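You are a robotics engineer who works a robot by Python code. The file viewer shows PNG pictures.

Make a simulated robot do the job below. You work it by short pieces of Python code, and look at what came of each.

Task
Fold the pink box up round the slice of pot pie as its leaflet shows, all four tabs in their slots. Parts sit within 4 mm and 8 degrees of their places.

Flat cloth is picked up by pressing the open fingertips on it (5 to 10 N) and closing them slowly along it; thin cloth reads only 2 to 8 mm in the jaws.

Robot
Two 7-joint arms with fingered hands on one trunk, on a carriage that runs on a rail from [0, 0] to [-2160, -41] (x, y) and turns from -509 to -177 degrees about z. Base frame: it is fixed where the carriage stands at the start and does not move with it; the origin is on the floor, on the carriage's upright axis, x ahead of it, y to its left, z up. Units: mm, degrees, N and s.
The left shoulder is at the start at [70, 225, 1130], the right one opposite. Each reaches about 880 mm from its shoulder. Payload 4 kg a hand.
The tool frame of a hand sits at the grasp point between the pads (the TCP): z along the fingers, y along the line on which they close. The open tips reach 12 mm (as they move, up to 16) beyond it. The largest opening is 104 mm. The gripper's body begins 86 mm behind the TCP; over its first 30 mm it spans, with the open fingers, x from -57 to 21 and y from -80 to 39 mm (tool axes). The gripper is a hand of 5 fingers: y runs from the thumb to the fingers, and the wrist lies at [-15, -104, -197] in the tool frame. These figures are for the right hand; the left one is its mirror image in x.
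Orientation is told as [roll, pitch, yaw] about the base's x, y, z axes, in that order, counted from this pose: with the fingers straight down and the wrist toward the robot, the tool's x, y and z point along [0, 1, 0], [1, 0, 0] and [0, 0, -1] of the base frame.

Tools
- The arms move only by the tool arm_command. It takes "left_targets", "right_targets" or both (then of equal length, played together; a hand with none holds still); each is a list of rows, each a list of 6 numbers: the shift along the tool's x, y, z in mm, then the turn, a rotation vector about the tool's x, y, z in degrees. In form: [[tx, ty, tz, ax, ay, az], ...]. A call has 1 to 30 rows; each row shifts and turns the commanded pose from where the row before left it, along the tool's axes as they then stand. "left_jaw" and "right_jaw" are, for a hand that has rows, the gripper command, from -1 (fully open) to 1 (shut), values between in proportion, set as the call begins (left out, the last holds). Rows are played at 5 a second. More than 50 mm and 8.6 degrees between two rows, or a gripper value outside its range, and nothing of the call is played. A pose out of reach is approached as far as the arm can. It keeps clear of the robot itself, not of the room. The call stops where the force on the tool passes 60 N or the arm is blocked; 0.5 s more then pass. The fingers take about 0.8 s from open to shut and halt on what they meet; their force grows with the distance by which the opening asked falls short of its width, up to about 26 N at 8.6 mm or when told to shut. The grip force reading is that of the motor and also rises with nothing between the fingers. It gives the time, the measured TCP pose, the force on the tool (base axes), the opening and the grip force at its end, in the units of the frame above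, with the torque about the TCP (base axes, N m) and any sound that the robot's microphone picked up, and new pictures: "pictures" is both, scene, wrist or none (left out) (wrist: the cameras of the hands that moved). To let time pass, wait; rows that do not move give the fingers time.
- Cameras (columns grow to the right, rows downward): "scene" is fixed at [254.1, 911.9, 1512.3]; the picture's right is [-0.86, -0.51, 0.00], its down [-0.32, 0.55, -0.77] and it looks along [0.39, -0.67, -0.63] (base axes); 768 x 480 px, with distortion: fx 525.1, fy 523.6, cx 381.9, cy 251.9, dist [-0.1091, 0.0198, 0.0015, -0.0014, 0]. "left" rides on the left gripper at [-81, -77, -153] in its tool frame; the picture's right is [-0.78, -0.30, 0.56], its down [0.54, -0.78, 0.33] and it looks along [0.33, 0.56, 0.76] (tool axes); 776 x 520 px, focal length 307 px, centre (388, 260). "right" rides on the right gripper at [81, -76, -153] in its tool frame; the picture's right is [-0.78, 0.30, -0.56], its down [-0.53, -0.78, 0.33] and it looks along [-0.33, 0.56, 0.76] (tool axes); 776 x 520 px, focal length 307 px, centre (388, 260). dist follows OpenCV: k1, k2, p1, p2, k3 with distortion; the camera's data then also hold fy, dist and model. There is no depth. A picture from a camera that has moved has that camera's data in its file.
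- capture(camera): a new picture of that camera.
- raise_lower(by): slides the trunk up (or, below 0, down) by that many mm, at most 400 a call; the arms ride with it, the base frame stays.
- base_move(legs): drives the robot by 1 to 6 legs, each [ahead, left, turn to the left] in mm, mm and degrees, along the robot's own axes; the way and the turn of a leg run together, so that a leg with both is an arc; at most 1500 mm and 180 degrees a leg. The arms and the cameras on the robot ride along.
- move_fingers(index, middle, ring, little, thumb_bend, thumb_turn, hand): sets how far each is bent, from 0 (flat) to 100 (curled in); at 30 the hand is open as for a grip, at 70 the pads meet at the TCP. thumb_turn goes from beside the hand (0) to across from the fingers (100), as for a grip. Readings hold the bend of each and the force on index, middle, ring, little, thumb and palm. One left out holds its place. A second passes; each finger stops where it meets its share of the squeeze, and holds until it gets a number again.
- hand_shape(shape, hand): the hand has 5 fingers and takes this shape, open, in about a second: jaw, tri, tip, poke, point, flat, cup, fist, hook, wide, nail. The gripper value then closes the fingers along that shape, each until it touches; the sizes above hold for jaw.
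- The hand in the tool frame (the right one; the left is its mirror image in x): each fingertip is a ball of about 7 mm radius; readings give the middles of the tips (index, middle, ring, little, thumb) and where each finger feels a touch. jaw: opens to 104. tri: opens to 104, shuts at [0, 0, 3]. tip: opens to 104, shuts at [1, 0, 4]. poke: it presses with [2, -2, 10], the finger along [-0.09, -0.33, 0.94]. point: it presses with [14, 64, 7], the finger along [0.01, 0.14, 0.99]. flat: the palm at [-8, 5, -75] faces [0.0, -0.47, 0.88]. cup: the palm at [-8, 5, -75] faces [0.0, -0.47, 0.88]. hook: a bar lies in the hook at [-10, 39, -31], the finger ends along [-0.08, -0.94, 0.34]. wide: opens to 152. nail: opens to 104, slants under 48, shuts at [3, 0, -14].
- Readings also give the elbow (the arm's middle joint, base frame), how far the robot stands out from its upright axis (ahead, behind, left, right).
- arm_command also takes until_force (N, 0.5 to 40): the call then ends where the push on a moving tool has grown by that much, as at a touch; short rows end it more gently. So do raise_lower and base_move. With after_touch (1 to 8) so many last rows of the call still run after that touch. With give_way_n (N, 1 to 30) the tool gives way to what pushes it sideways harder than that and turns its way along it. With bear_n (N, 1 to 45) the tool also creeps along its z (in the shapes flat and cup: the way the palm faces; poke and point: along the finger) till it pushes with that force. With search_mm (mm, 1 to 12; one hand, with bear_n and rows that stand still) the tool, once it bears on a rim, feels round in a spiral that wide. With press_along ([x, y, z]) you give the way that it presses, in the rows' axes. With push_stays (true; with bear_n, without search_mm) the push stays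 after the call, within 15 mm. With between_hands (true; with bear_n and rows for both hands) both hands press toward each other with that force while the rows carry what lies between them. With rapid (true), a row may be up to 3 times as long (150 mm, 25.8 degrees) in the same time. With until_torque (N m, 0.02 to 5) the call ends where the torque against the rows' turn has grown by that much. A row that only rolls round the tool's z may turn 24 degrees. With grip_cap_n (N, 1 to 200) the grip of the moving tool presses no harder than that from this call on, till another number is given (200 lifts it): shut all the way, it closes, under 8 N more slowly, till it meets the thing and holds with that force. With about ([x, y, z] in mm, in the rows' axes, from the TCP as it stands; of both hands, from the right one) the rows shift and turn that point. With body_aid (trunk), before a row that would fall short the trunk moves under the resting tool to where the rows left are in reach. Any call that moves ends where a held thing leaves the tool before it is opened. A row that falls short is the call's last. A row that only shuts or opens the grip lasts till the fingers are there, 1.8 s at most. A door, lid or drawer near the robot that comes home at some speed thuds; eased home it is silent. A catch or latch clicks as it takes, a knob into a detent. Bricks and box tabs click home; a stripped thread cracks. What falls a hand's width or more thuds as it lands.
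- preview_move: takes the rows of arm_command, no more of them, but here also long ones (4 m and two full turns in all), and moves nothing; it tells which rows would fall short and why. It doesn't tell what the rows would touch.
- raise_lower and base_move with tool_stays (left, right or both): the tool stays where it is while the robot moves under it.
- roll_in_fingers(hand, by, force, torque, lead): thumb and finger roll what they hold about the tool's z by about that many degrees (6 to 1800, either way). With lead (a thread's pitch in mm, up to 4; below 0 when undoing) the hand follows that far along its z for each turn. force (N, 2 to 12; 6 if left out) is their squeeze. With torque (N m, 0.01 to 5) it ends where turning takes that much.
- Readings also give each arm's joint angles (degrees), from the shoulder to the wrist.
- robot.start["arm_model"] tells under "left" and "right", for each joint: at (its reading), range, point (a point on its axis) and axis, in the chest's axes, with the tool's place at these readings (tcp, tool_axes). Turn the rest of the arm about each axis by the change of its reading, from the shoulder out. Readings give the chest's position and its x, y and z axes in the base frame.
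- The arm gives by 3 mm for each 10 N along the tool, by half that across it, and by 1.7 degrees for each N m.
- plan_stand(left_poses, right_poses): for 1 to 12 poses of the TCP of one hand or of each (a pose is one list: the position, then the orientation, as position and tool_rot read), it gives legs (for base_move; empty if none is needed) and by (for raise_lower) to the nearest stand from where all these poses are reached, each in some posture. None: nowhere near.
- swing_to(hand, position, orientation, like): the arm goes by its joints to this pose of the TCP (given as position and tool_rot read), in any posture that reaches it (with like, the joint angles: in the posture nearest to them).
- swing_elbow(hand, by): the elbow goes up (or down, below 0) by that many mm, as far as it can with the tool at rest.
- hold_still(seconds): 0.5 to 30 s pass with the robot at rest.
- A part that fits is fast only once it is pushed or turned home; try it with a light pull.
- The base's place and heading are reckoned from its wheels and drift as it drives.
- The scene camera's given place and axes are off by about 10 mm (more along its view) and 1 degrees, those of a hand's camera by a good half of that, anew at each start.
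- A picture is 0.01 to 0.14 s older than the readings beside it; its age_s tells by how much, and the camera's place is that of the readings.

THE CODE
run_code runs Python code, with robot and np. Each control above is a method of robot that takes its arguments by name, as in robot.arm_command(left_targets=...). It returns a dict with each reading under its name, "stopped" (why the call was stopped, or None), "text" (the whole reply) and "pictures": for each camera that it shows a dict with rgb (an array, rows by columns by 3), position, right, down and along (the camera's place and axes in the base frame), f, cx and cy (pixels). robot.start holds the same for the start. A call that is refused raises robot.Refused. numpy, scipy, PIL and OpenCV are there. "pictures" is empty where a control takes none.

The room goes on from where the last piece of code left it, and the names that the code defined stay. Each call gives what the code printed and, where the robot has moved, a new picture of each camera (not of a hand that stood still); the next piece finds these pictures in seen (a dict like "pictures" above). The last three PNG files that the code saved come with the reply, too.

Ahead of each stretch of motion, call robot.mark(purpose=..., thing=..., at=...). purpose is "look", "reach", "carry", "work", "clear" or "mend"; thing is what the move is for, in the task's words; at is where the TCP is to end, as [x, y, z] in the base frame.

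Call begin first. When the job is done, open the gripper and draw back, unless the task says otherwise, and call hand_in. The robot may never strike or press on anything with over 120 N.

Request:
begin()

```text
The code runs in /workdir/runs/start0.
time_s: 0.0
left_position: [367.6, 504.3, 1166.1]
left_tool_rot: [0.0, -0.1, 0.0]
left_contact_force: [0.7, -0.5, -0.4]
left_ft_torque: [0.0, -0.01, -0.03]
left_grip_width: 103.4
left_grip_force: 0.1
left_shape: jaw
left_bend: [30.0, 30.0, 30.0, 30.0, 30.0, 97.0]
left_finger forces: [0.1, 0.0, 0.0, 0.0, 0.1, 0.0]
left_fingertips: [[-6.6, 58.3, 2.7], [11.5, 58.9, 3.3], [27.8, 59.3, -0.6], [43.6, 57.2, -19.6], [0.1, -58.5, 1.8]]
left_joint angles: [2.0, 82.5, 52.6, 107.4, 89.2, -108.3, 12.1]
left_elbow: [81.4, 565.5, 1102.6]
right_position: [537.4, 76.3, 1183.8]
right_tool_rot: [0.0, 0.1, 0.0]
right_contact_force: [0.7, 0.4, 0.3]
right_ft_torque: [0.02, -0.01, -0.01]
right_grip_width: 103.7
right_grip_force: 0.0
right_shape: jaw
right_bend: [30.0, 30.0, 30.0, 30.0, 30.0, 97.0]
right_finger forces: [0.0, 0.0, 0.0, 0.0, 0.1, 0.1]
right_fingertips: [[6.4, 57.8, 2.7], [-10.9, 58.6, 4.3], [-27.1, 59.0, 0.1], [-43.0, 57.5, -18.8], [0.5, -59.2, 1.7]]
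right_joint angles: [120.8, 6.3, -85.1, 81.5, -96.7, 93.3, -105.2]
right_elbow: [361.4, -244.3, 1309.6]
trunk travel left (down, up): [-625.0, 315.0]
robot x, y, heading: [-1.5, 1.3, 0.0]
stands out: [615.0, 2382.0, 624.0, 305.0]
chest position: [-1.1, 0.3, 1130.1]
chest axes: [[1.0, 0.0, 0.0], [0.0, 1.0, 0.0], [0.0, 0.0, 1.0]]
at 0 s; pictures: scene, right, left
```

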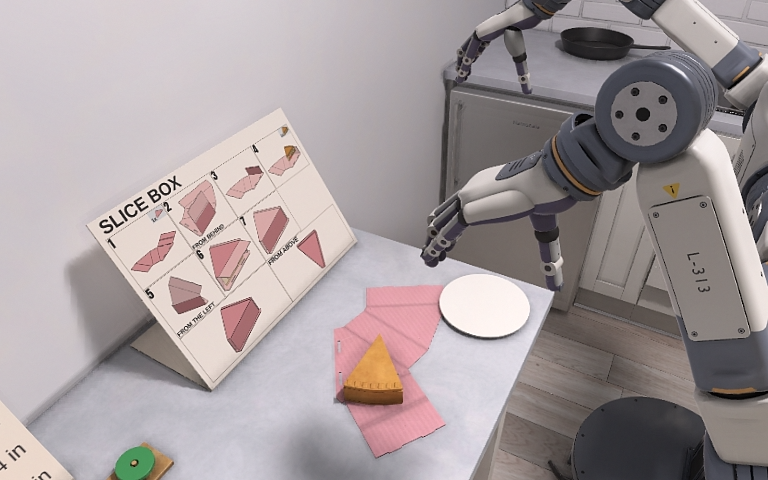

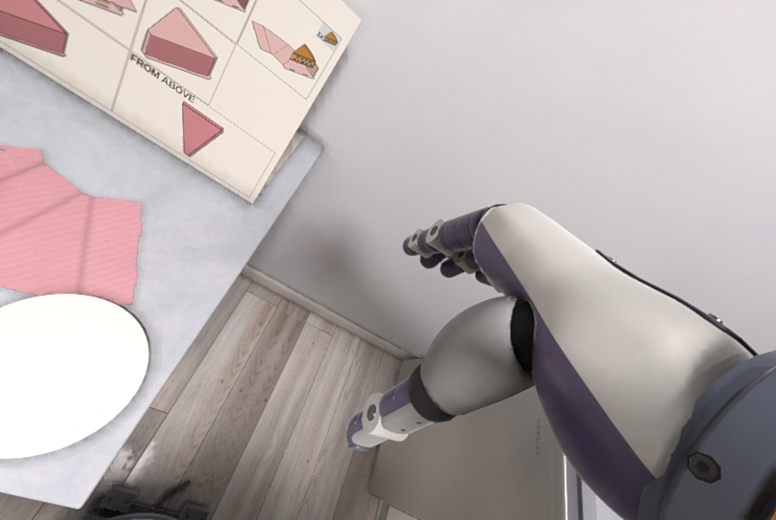

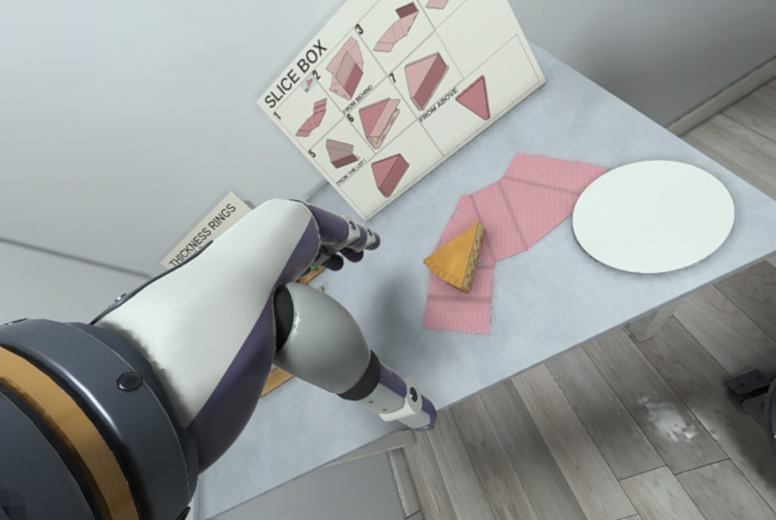

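```python
import cv2, json, os
from PIL import Image
print(robot.start.keys())
P=robot.start['pictures']
for k,v in P.items():
    print(k,{a:(b if a!='rgb' else b.shape) for a,b in v.items()})
    Image.fromarray(v['rgb']).save(f'start_{k}.png')
print(json.dumps(robot.start['arm_model'],indent=0)[:4000])
def crop(img,x0,y0,x1,y1,s,name):
    im=Image.fromarray(img[y0:y1,x0:x1]).resize((int((x1-x0)*s),int((y1-y0)*s)),Image.LANCZOS)
    im.save(name)
crop(P['scene']['rgb'],80,100,370,400,4,'a.png')
crop(P['scene']['rgb'],310,260,550,470,5,'b.png')
crop(P['left']['rgb'],400,130,640,350,5,'c.png')
print(os.getcwd())
```

```text
dict_keys(['stopped', 'text', 'time_s', 'left_position', 'left_tool_rot', 'left_contact_force', 'left_ft_torque', 'left_grip_width', 'left_grip_force', 'left_shape', 'left_bend', 'left_finger forces', 'left_fingertips', 'left_joint angles', 'left_elbow', 'right_position', 'right_tool_rot', 'right_contact_force', 'right_ft_torque', 'right_grip_width', 'right_grip_force', 'right_shape', 'right_bend', 'right_finger forces', 'right_fingertips', 'right_joint angles', 'right_elbow', 'trunk travel left (down, up)', 'robot x, y, heading', 'stands out', 'chest position', 'chest axes', 'pictures', 'arm_model'])
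scene {'position': array([ 254.1,  911.9, 1512.3]), 'right': array([-0.8625, -0.506 ,  0.    ]), 'down': array([-0.3211,  0.5474, -0.7728]), 'along': array([ 0.391 , -0.6666, -0.6347]), 'f': 525.1, 'cx': 381.9, 'cy': 251.9, 'fy': 523.6, 'dist': array([-0.1091,  0.0198,  0.0015, -0.0014,  0.    ]), 'model': 'radial', 'age_s': 0.044, 'rgb': (480, 768, 3)}
right {'position': array([ 462. ,  157.8, 1336.2]), 'right': array([ 0.298 , -0.776 ,  0.5558]), 'down': array([-0.7759, -0.5361, -0.3325]), 'along': array([ 0.5559, -0.3322, -0.7619]), 'f': 307.0, 'cx': 388.0, 'cy': 260.0, 'age_s': 0.035, 'rgb': (520, 776, 3)}
left {'position': array([ 292.5,  423.9, 1318.5]), 'right': array([-0.2956, -0.7763, -0.5568]), 'down': array([-0.7769,  0.5345, -0.3329]), 'along': array([ 0.556 ,  0.3342, -0.7611]), 'f': 307.0, 'cx': 388.0, 'cy': 260.0, 'age_s': 0.032, 'rgb': (520, 776, 3)}
{
"left": {
"at": [
1.96,
82.51,
52.58,
107.44,
89.23,
-108.31,
12.05
],
"range": [
[
-66.0,
170.0
],
[
-23.0,
147.0
],
[
-147.0,
147.0
],
[
2.0,
144.0
],
[
-164.0,
164.0
],
[
-115.0,
115.0
],
[
-172.0,
172.0
]
],
"point": [
[
70.0,
155.0,
0.0
],
[
70.0,
225.0,
0.0
],
[
70.4,
326.1,
-13.3
],
[
83.1,
564.2,
-28.1
],
[
143.2,
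563.4,
57.1
],
[
263.4,
520.2,
233.3
],
[
296.5,
520.2,
189.4
]
],
"axis": [
[
0.0,
-1.0,
0.0
],
[
0.9994,
0.0,
0.0342
],
[
-0.0045,
-0.9915,
0.1303
],
[
0.8144,
-0.0792,
-0.5749
],
[
-0.5523,
0.1984,
-0.8097
],
[
-0.1672,
-0.9779,
-0.1256
],
[
-0.6018,
0.0003,
0.7986
]
],
"slides": [
false,
false,
false,
false,
false,
false,
false
],
"tcp": [
367.8,
505.2,
36.1
],
"tool_axes": [
[
0.0004,
1.0,
-0.0001
],
[
1.0,
-0.0004,
0.0
],
[
0.0,
-0.0001,
-1.0
]
]
},
"right": {
"at": [
120.78,
6.27,
-85.08,
81.48,
-96.72,
93.26,
-105.24
],
"range": [
[
-66.0,
170.0
],
[
-23.0,
147.0
],
[
-147.0,
147.0
],
[
2.0,
144.0
],
[
-164.0,
164.0
],
[
-115.0,
115.0
],
[
-172.0,
172.0
]
],
"point": [
[
70.0,
-155.0,
0.0
],
[
70.0,
-225.0,
0.0
],
[
157.1,
-236.1,
51.9
],
[
361.3,
-242.3,
175.6
],
[
396.0,
-148.8,
206.1
],
[
434.3,
60.8,
250.3
],
[
467.4,
60.8,
206.4
]
],
"axis": [
[
0.0,
-1.0,
0.0
],
[
0.5118,
0.0,
-0.8591
],
[
0.8539,
-0.1093,
0.5088
],
[
-0.518,
-0.0852,
0.8511
],
[
0.1757,
0.9632,
0.2033
],
[
-0.7707,
0.2631,
-0.5803
],
[
0.6015,
-0.0001,
-0.7989
]
],
"slides": [
false,
false,
false,
false,
false,
false,
false
],
"tcp": [
538.6,
75.8,
53.0
],
"tool_axes": [
[
0.0003,
1.0,
0.0001
],
[
1.0,
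-0.0003,
-0.0004
],
[
-0.0004,
0.0001,
-1.0
]
]
}
}
/workdir/runs/start0
at 0 s; pictures: a.png, b.png, c.png
```

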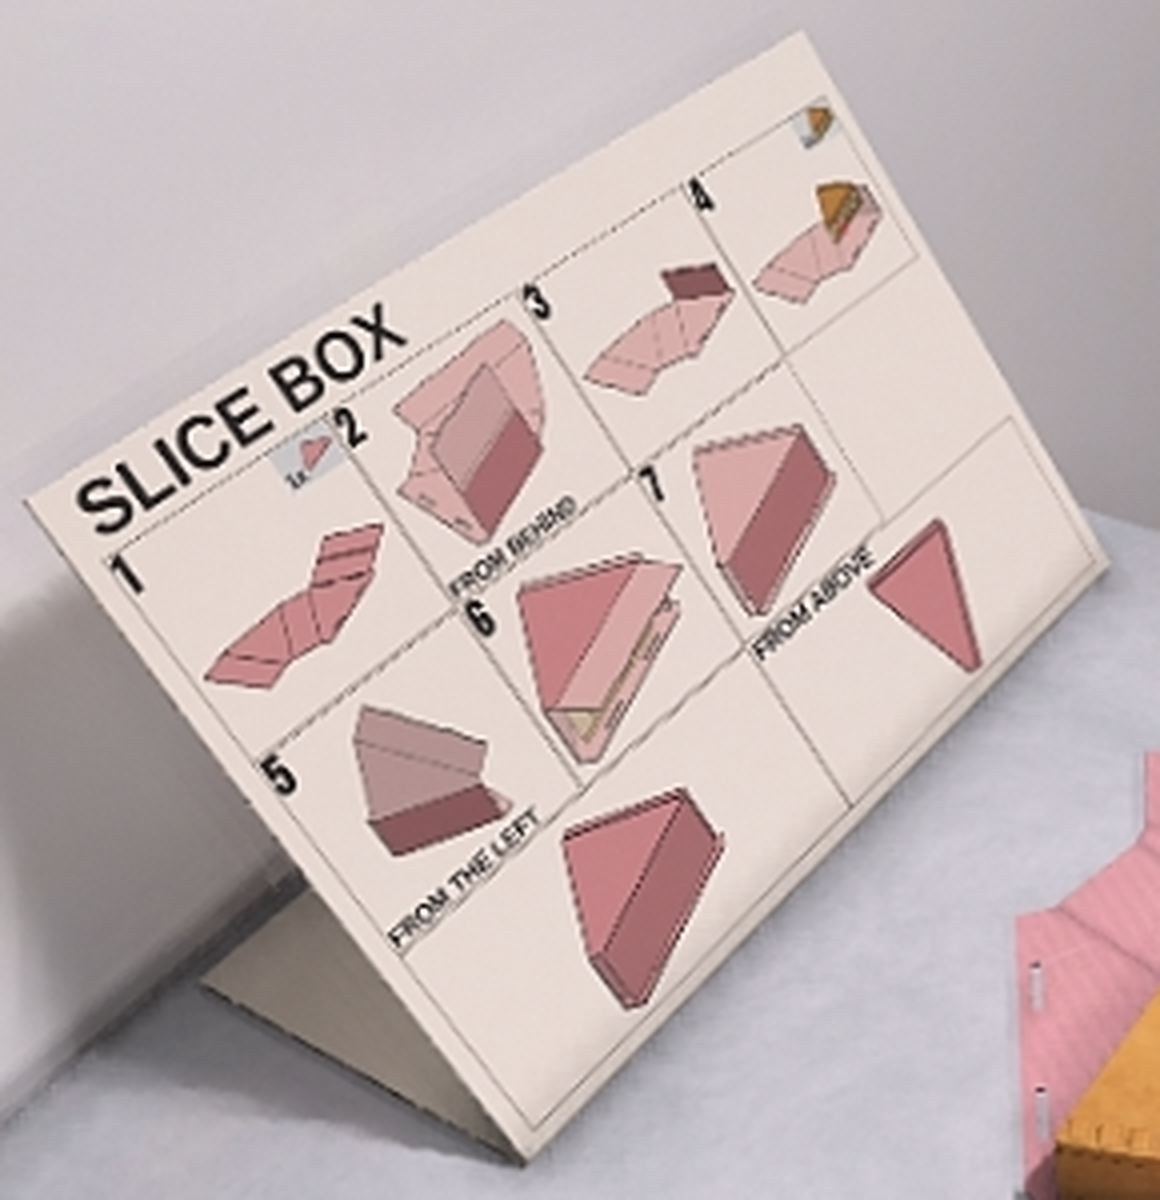

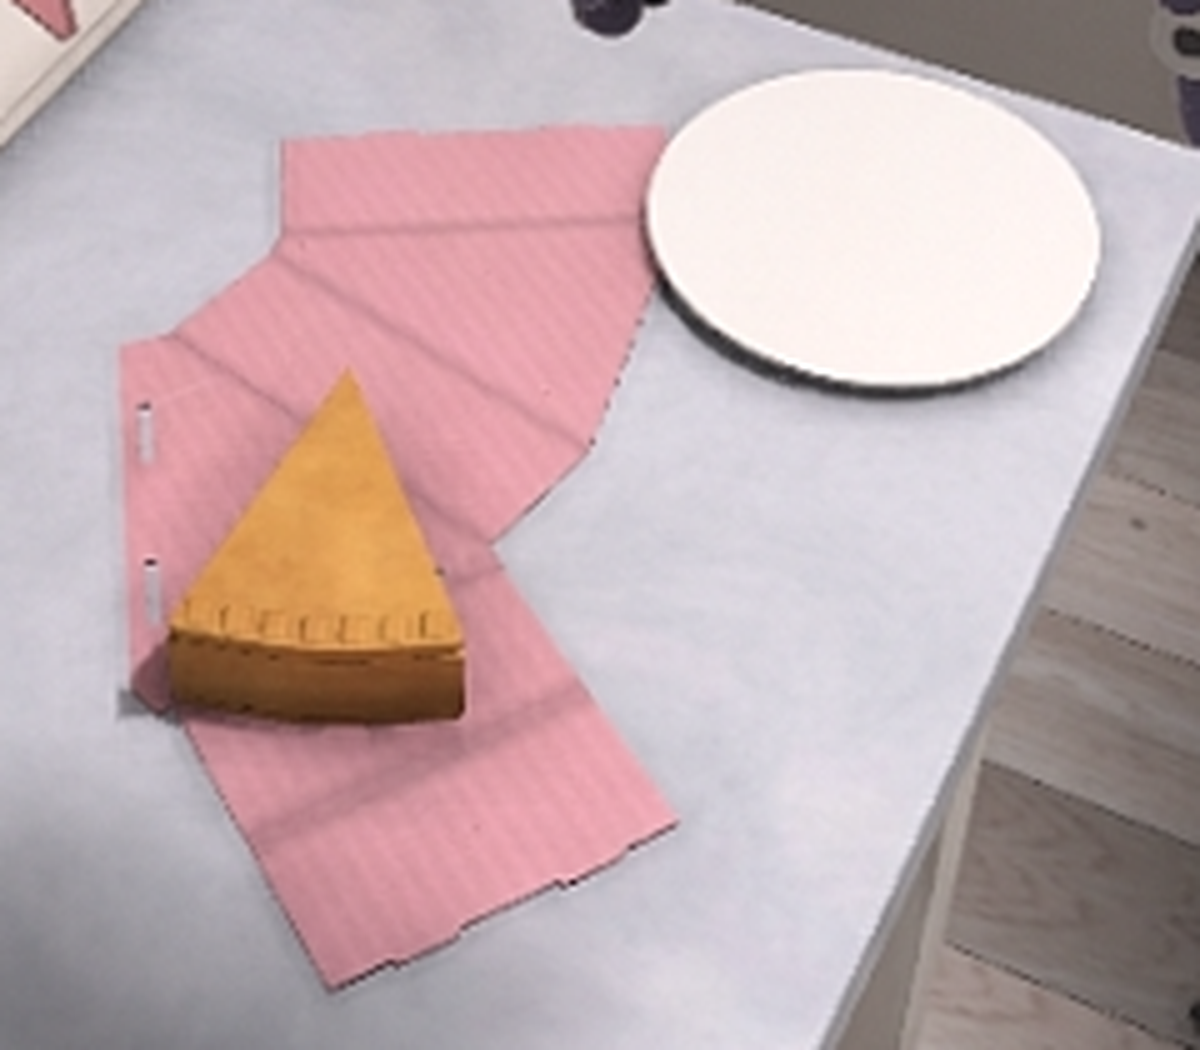

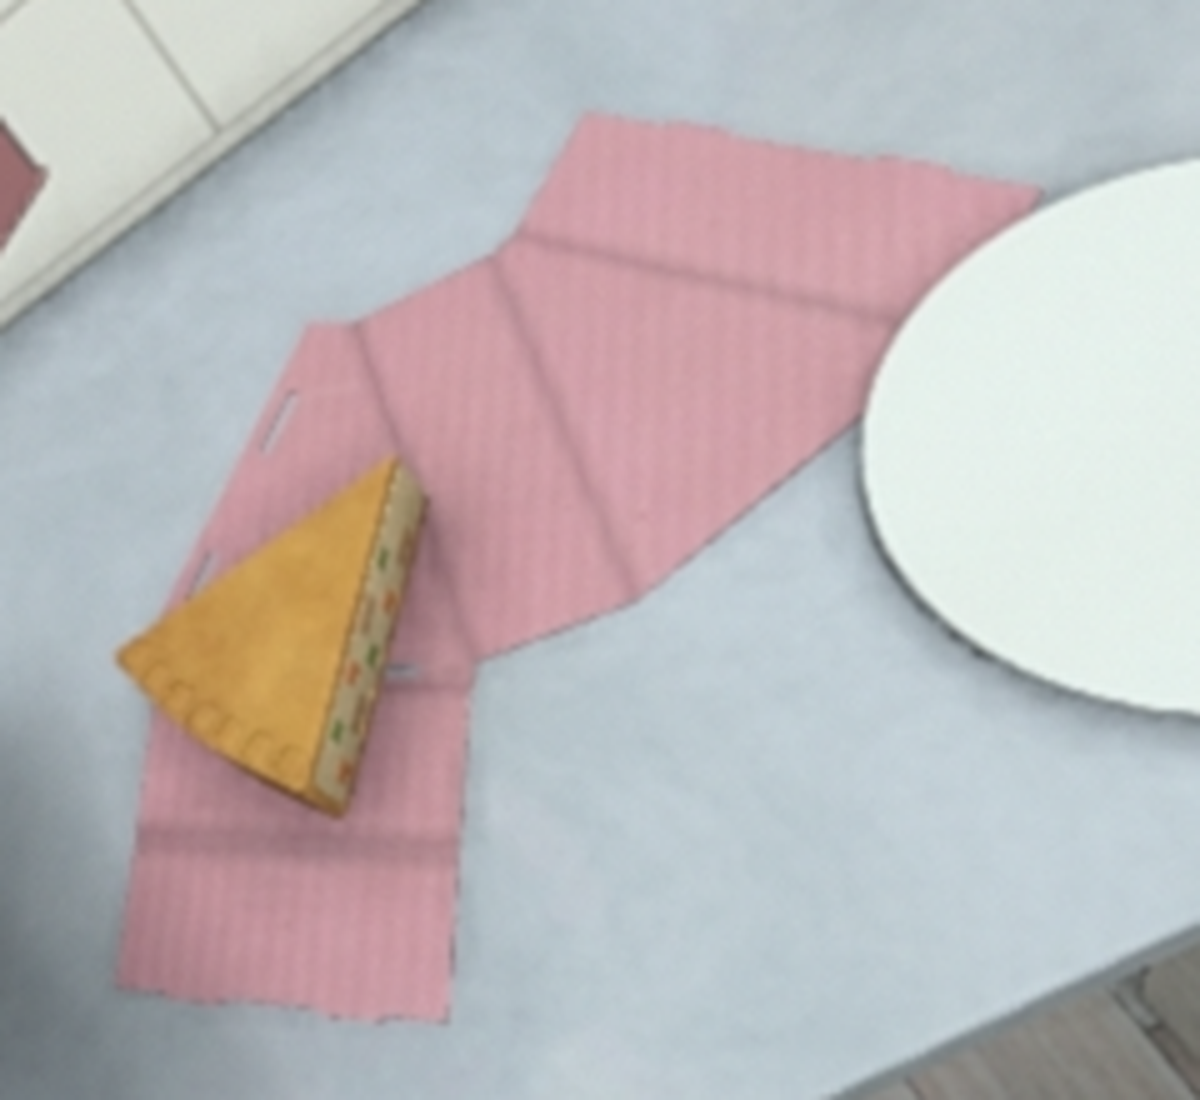

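```python
def undist(cam,uv):
    uv=np.asarray(uv,float).reshape(-1,1,2)
    K=np.array([[cam['f'],0,cam['cx']],[0,cam.get('fy',cam['f']),cam['cy']],[0,0,1]])
    d=np.array(cam.get('dist',np.zeros(5)),float)
    return cv2.undistortPoints(uv,K,d).reshape(-1,2)
def Rcam(cam): return np.array([cam['right'],cam['down'],cam['along']],float)
def ray(cam,uv):
    n=undist(cam,uv)
    d=np.c_[n,np.ones(len(n))]@Rcam(cam)
    return d/np.linalg.norm(d,axis=1,keepdims=True)
def proj(cam,X):
    X=np.asarray(X,float).reshape(-1,3)
    c=(X-cam['position'])@Rcam(cam).T
    x=c[:,0]/c[:,2]; y=c[:,1]/c[:,2]
    k1,k2,p1,p2,k3=cam.get('dist',np.zeros(5))
    r2=x*x+y*y; rad=1+k1*r2+k2*r2*r2+k3*r2**3
    xd=x*rad+2*p1*x*y+p2*(r2+2*x*x); yd=y*rad+p1*(r2+2*y*y)+2*p2*x*y
    return np.c_[cam['f']*xd+cam['cx'],cam.get('fy',cam['f'])*yd+cam['cy']]
def onz(cam,uv,z):
    d=ray(cam,uv); t=(z-cam['position'][2])/d[:,2]
    return cam['position']+d*t[:,None]
def tri(obs):
    A=np.zeros((3,3)); b=np.zeros(3)
    for cam,uv in obs:
        d=ray(cam,uv)[0]; M=np.eye(3)-np.outer(d,d); A+=M; b+=M@cam['position']
    X=np.linalg.solve(A,b)
    return X,[np.round(proj(c,X)[0]-np.array(uv),1).tolist() for c,uv in obs]
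S,L,R=P['scene'],P['left'],P['right']
def rect(cam,corners,W,H,name):
    n=undist(cam,corners)
    Hm=cv2.getPerspectiveTransform(np.float32([[0,0],[W,0],[W,H],[0,H]]),np.float32(n))
    u,v=np.meshgrid(np.arange(W),np.arange(H))
    p=np.c_[u.ravel(),v.ravel(),np.ones(W*H)]@Hm.T
    p=p/p[:,2:]
    X=p@Rcam(cam)+cam['position']
    uv=proj(cam,X).astype(np.float32)
    im=cv2.remap(cam['rgb'],uv[:,0].reshape(H,W),uv[:,1].reshape(H,W),cv2.INTER_LANCZOS4)
    Image.fromarray(im).save(name); return im
rect(S,[[86,224],[281,107.5],[358,242],[211.5,390]],1500,1100,'a.png')
crop(L['rgb'],250,0,560,230,5,'b.png')
crop(R['rgb'],0,0,370,210,4,'c.png')
```

```text
at 0 s; pictures: a.png, b.png, c.png
```

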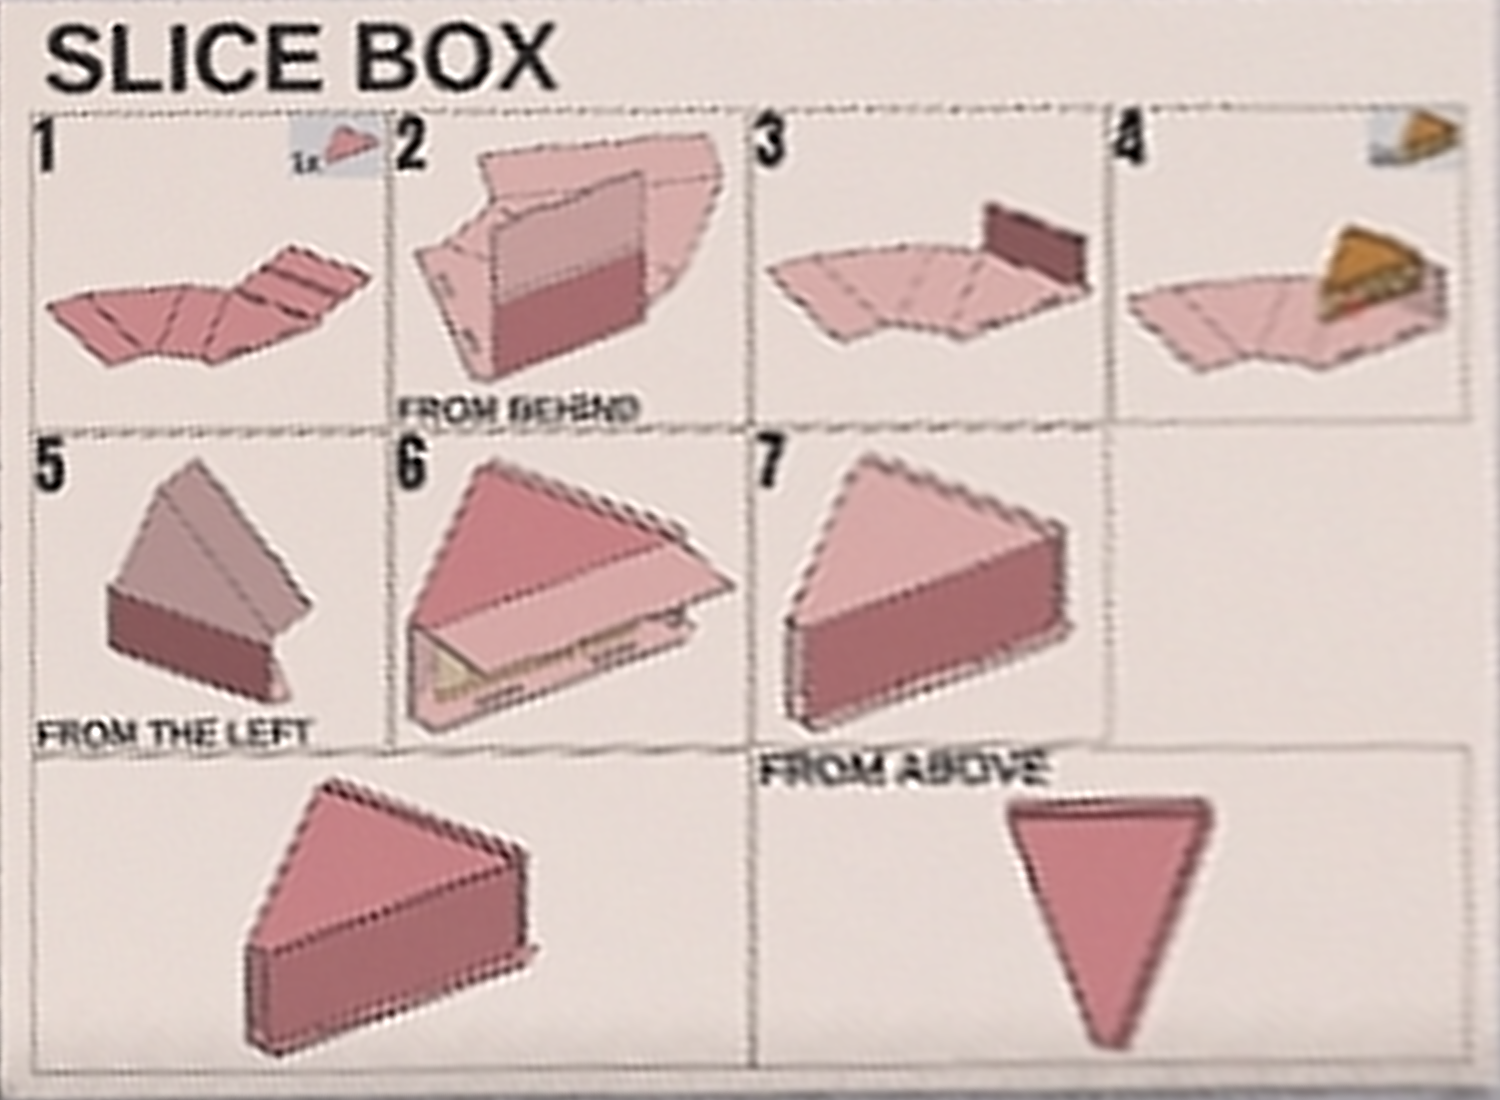

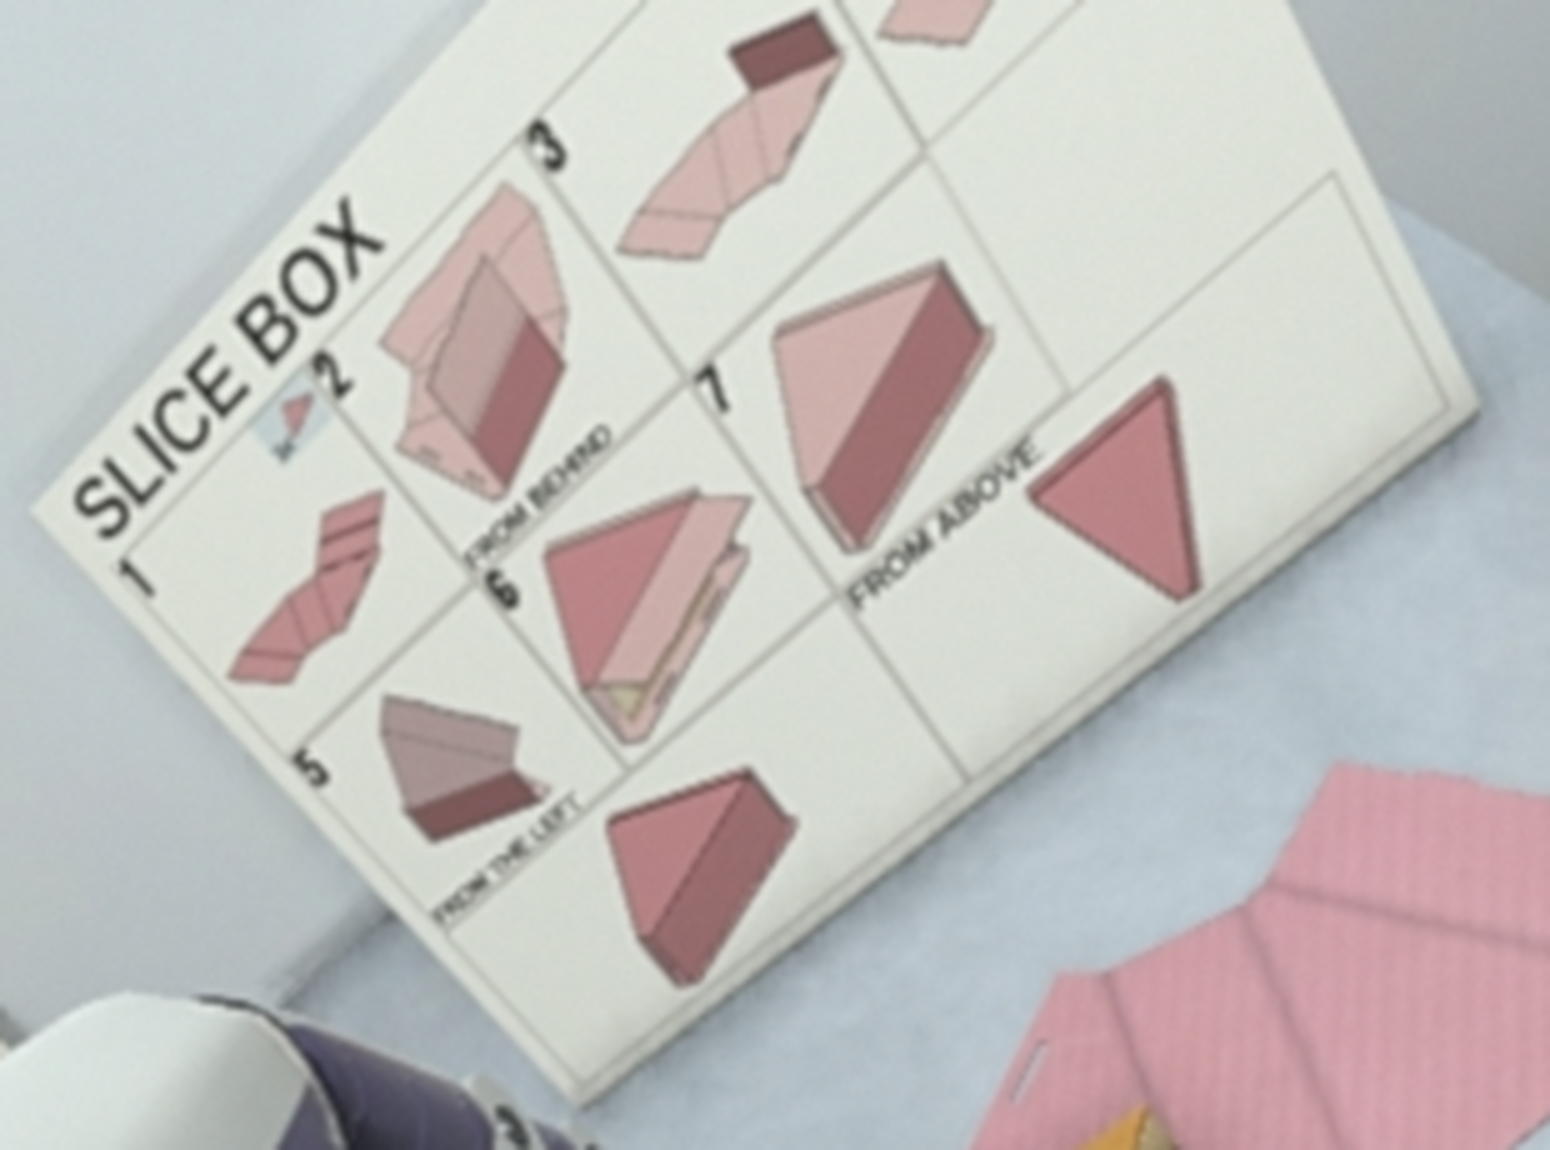

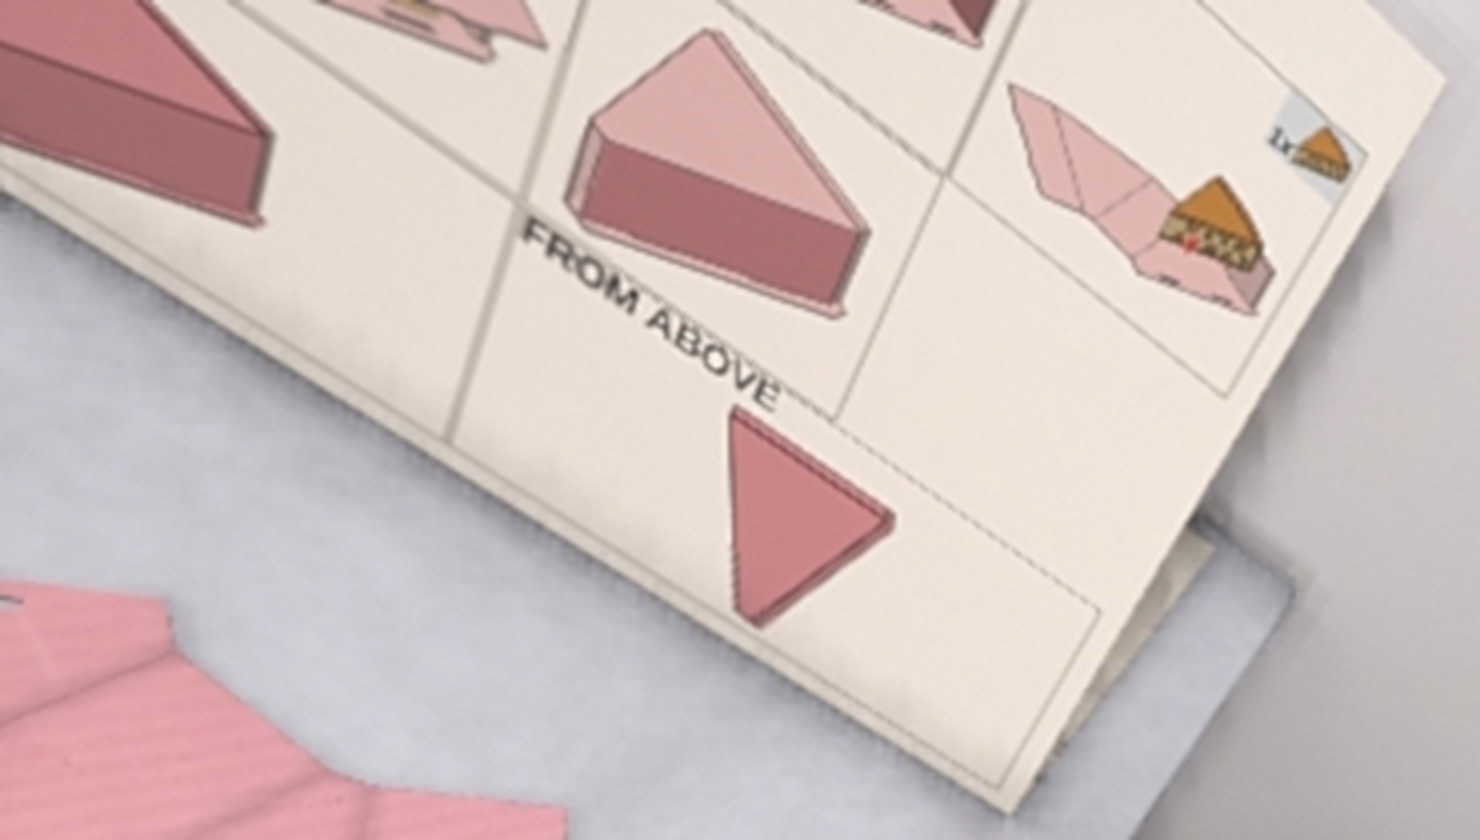

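```python
def sb(x,y): return [310+(x+0.5)/5-0.5,260+(y+0.5)/5-0.5]
def lb(x,y): return [400+(x+0.5)/5-0.5,130+(y+0.5)/5-0.5]
def rb(x,y): return [(x+0.5)/4-0.5,(y+0.5)/4-0.5]
pts={
'wallR tip end':[(S,sb(283,140)),(L,lb(587,110)),(R,rb(566,808))],
'lid tip R':[(S,sb(281,236)),(L,lb(517,235)),(R,rb(372,788))],
'lid tip L':[(S,sb(272,252)),(L,lb(495,257)),(R,rb(332,770))],
'floor tip L':[(S,sb(173,333)),(L,lb(357,324)),(R,rb(175,650))],
'floor tip R':[(S,sb(119,347)),(L,lb(308,324)),(R,rb(166,601))],
'wallL back top':[(S,sb(592,447)),(L,lb(638,598))],
'floor back L':[(S,sb(494,544)),(L,lb(476,661))],
'flap L':[(S,sb(680,822)),(L,lb(449,1020))],
'flap R':[(S,sb(332,991)),(L,lb(119,986))],
'wallR back':[(S,sb(665,127)),(L,lb(1043,191))],
'pie tip top':[(S,sb(349,367)),(L,lb(397,456))],
'pie R top':[(S,sb(168,632)),(L,lb(115,657))],
'pie L top':[(S,sb(464,645)),(L,lb(312,790))],
'pie L bot':[(S,sb(465,712)),(L,lb(345,815))],
}
for k,o in pts.items():
    X,e=tri(o); print(k,X.round(1),e)
crop(R['rgb'],0,120,330,520,3,'c.png')
crop(L['rgb'],500,100,776,380,4,'b.png')
```

```text
wallR tip end [647.8 324.9 860.3] [[-7.6, -5.1], [6.8, 2.9], [-6.6, 1.9]]
lid tip R [623.  365.8 858. ] [[-7.7, -4.9], [6.5, 3.1], [-7.1, 1.6]]
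lid tip L [620.8 375.4 859.3] [[-7.8, -4.8], [6.2, 2.8], [-7.5, 2.1]]
floor tip L [629.4 424.6 860.3] [[-8.0, -5.5], [5.7, 3.3], [-8.0, 1.9]]
floor tip R [642.4 438.  859.1] [[-8.0, -5.6], [5.9, 3.3], [-8.2, 1.2]]
wallL back top [475.4 410.  878.8] [[-6.0, -6.0], [4.2, 8.6]]
floor back L [485.3 456.6 875.7] [[-6.3, -6.4], [3.9, 8.4]]
flap L [397.  514.6 869.4] [[-8.4, -6.2], [4.8, 9.8]]
flap R [455.1 605.4 866.6] [[-7.9, -7.2], [3.5, 8.3]]
wallR back [513.6 272.9 888.1] [[-4.2, -5.2], [3.5, 8.4]]
pie tip top [542.1 442.4 909.4] [[-4.5, -5.8], [3.0, 7.0]]
pie R top [539.7 549.4 903. ] [[-5.7, -7.0], [3.1, 7.3]]
pie L top [465.5 512.2 902.6] [[-6.4, -6.2], [3.7, 8.0]]
pie L bot [464.9 513.1 872.9] [[-7.0, -6.6], [3.9, 8.4]]
at 0 s; pictures: c.png, b.png
```

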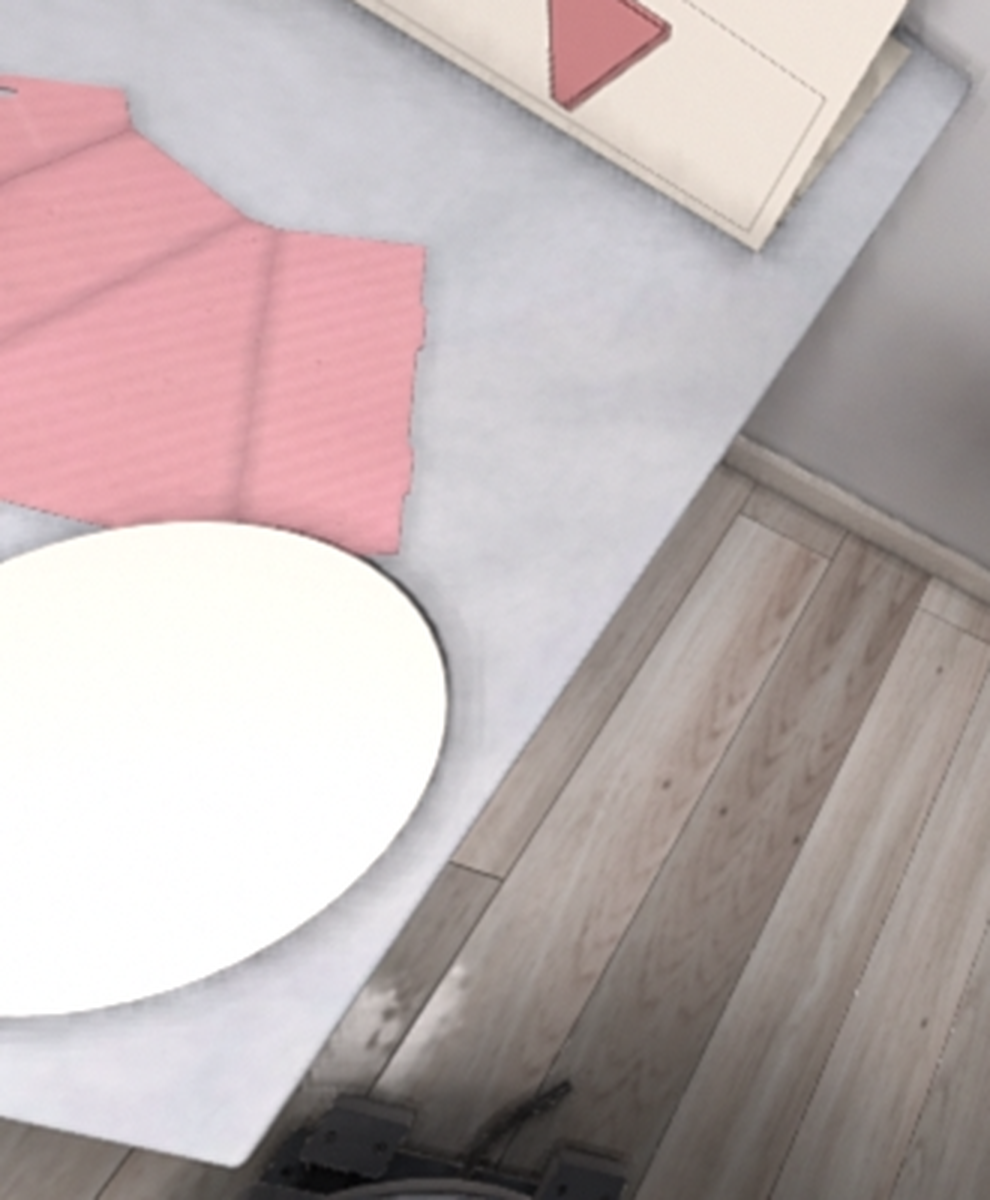

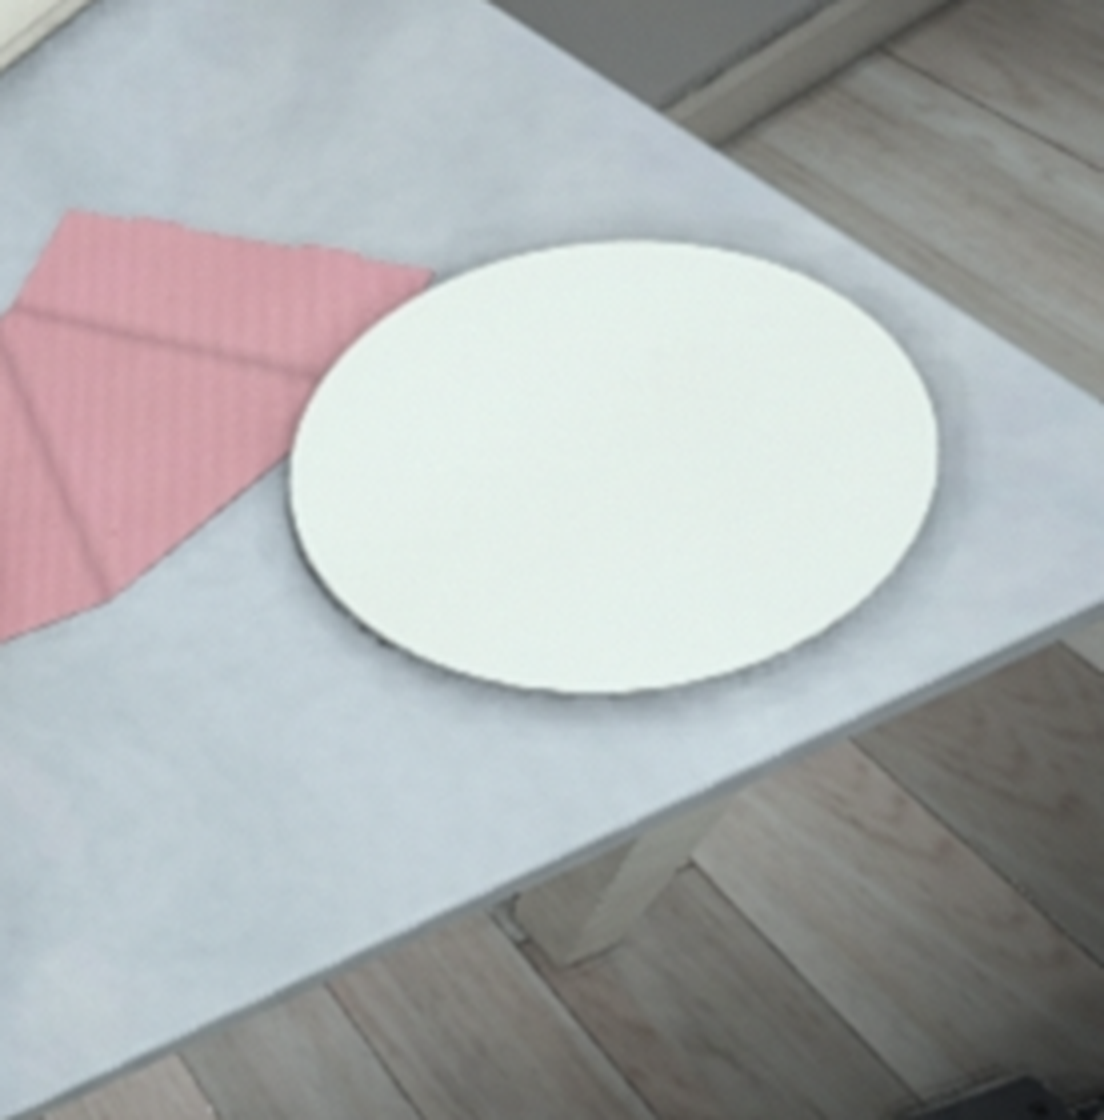

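```python
def ortho(cam,z,x0,x1,y0,y1,s,grid=50):
    # picture: up = +x, left = +y
    H=int((x1-x0)*s); W=int((y1-y0)*s)
    u,v=np.meshgrid(np.arange(W),np.arange(H))
    X=np.c_[x1-v.ravel()/s,y1-u.ravel()/s,np.full(W*H,z)]
    c=(X-cam['position'])@Rcam(cam).T
    uv=proj(cam,X).astype(np.float32)
    bad=(c[:,2]<=1)|(np.hypot(c[:,0],c[:,1])>1.6*np.abs(c[:,2]))
    uv[bad]=-10
    im=cv2.remap(cam['rgb'],uv[:,0].reshape(H,W),uv[:,1].reshape(H,W),cv2.INTER_CUBIC).copy()
    if grid:
        ov=im.copy()
        for x in np.arange(np.ceil(x0/grid)*grid,x1,grid):
            r=int(round((x1-x)*s)); cv2.line(ov,(0,r),(W,r),(0,0,255),1); cv2.putText(im,str(int(x)),(2,r-2),0,0.45,(0,0,160),1); cv2.putText(ov,str(int(x)),(2,r-2),0,0.45,(0,0,160),1)
        for y in np.arange(np.ceil(y0/grid)*grid,y1,grid):
            r=int(round((y1-y)*s)); cv2.line(ov,(r,0),(r,H),(0,0,255),1); cv2.putText(im,str(int(y)),(r+2,12),0,0.45,(0,0,160),1); cv2.putText(ov,str(int(y)),(r+2,12),0,0.45,(0,0,160),1)
        im=cv2.addWeighted(im,0.75,ov,0.25,0)
    return im
def save(im,n): Image.fromarray(im).save(n)
for n,c in zip('abc',(S,L,R)):
    save(ortho(c,860,200,950,50,950,1.4),n+'.png')
```

```text
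at 0 s; pictures: a.png, b.png, c.png
```

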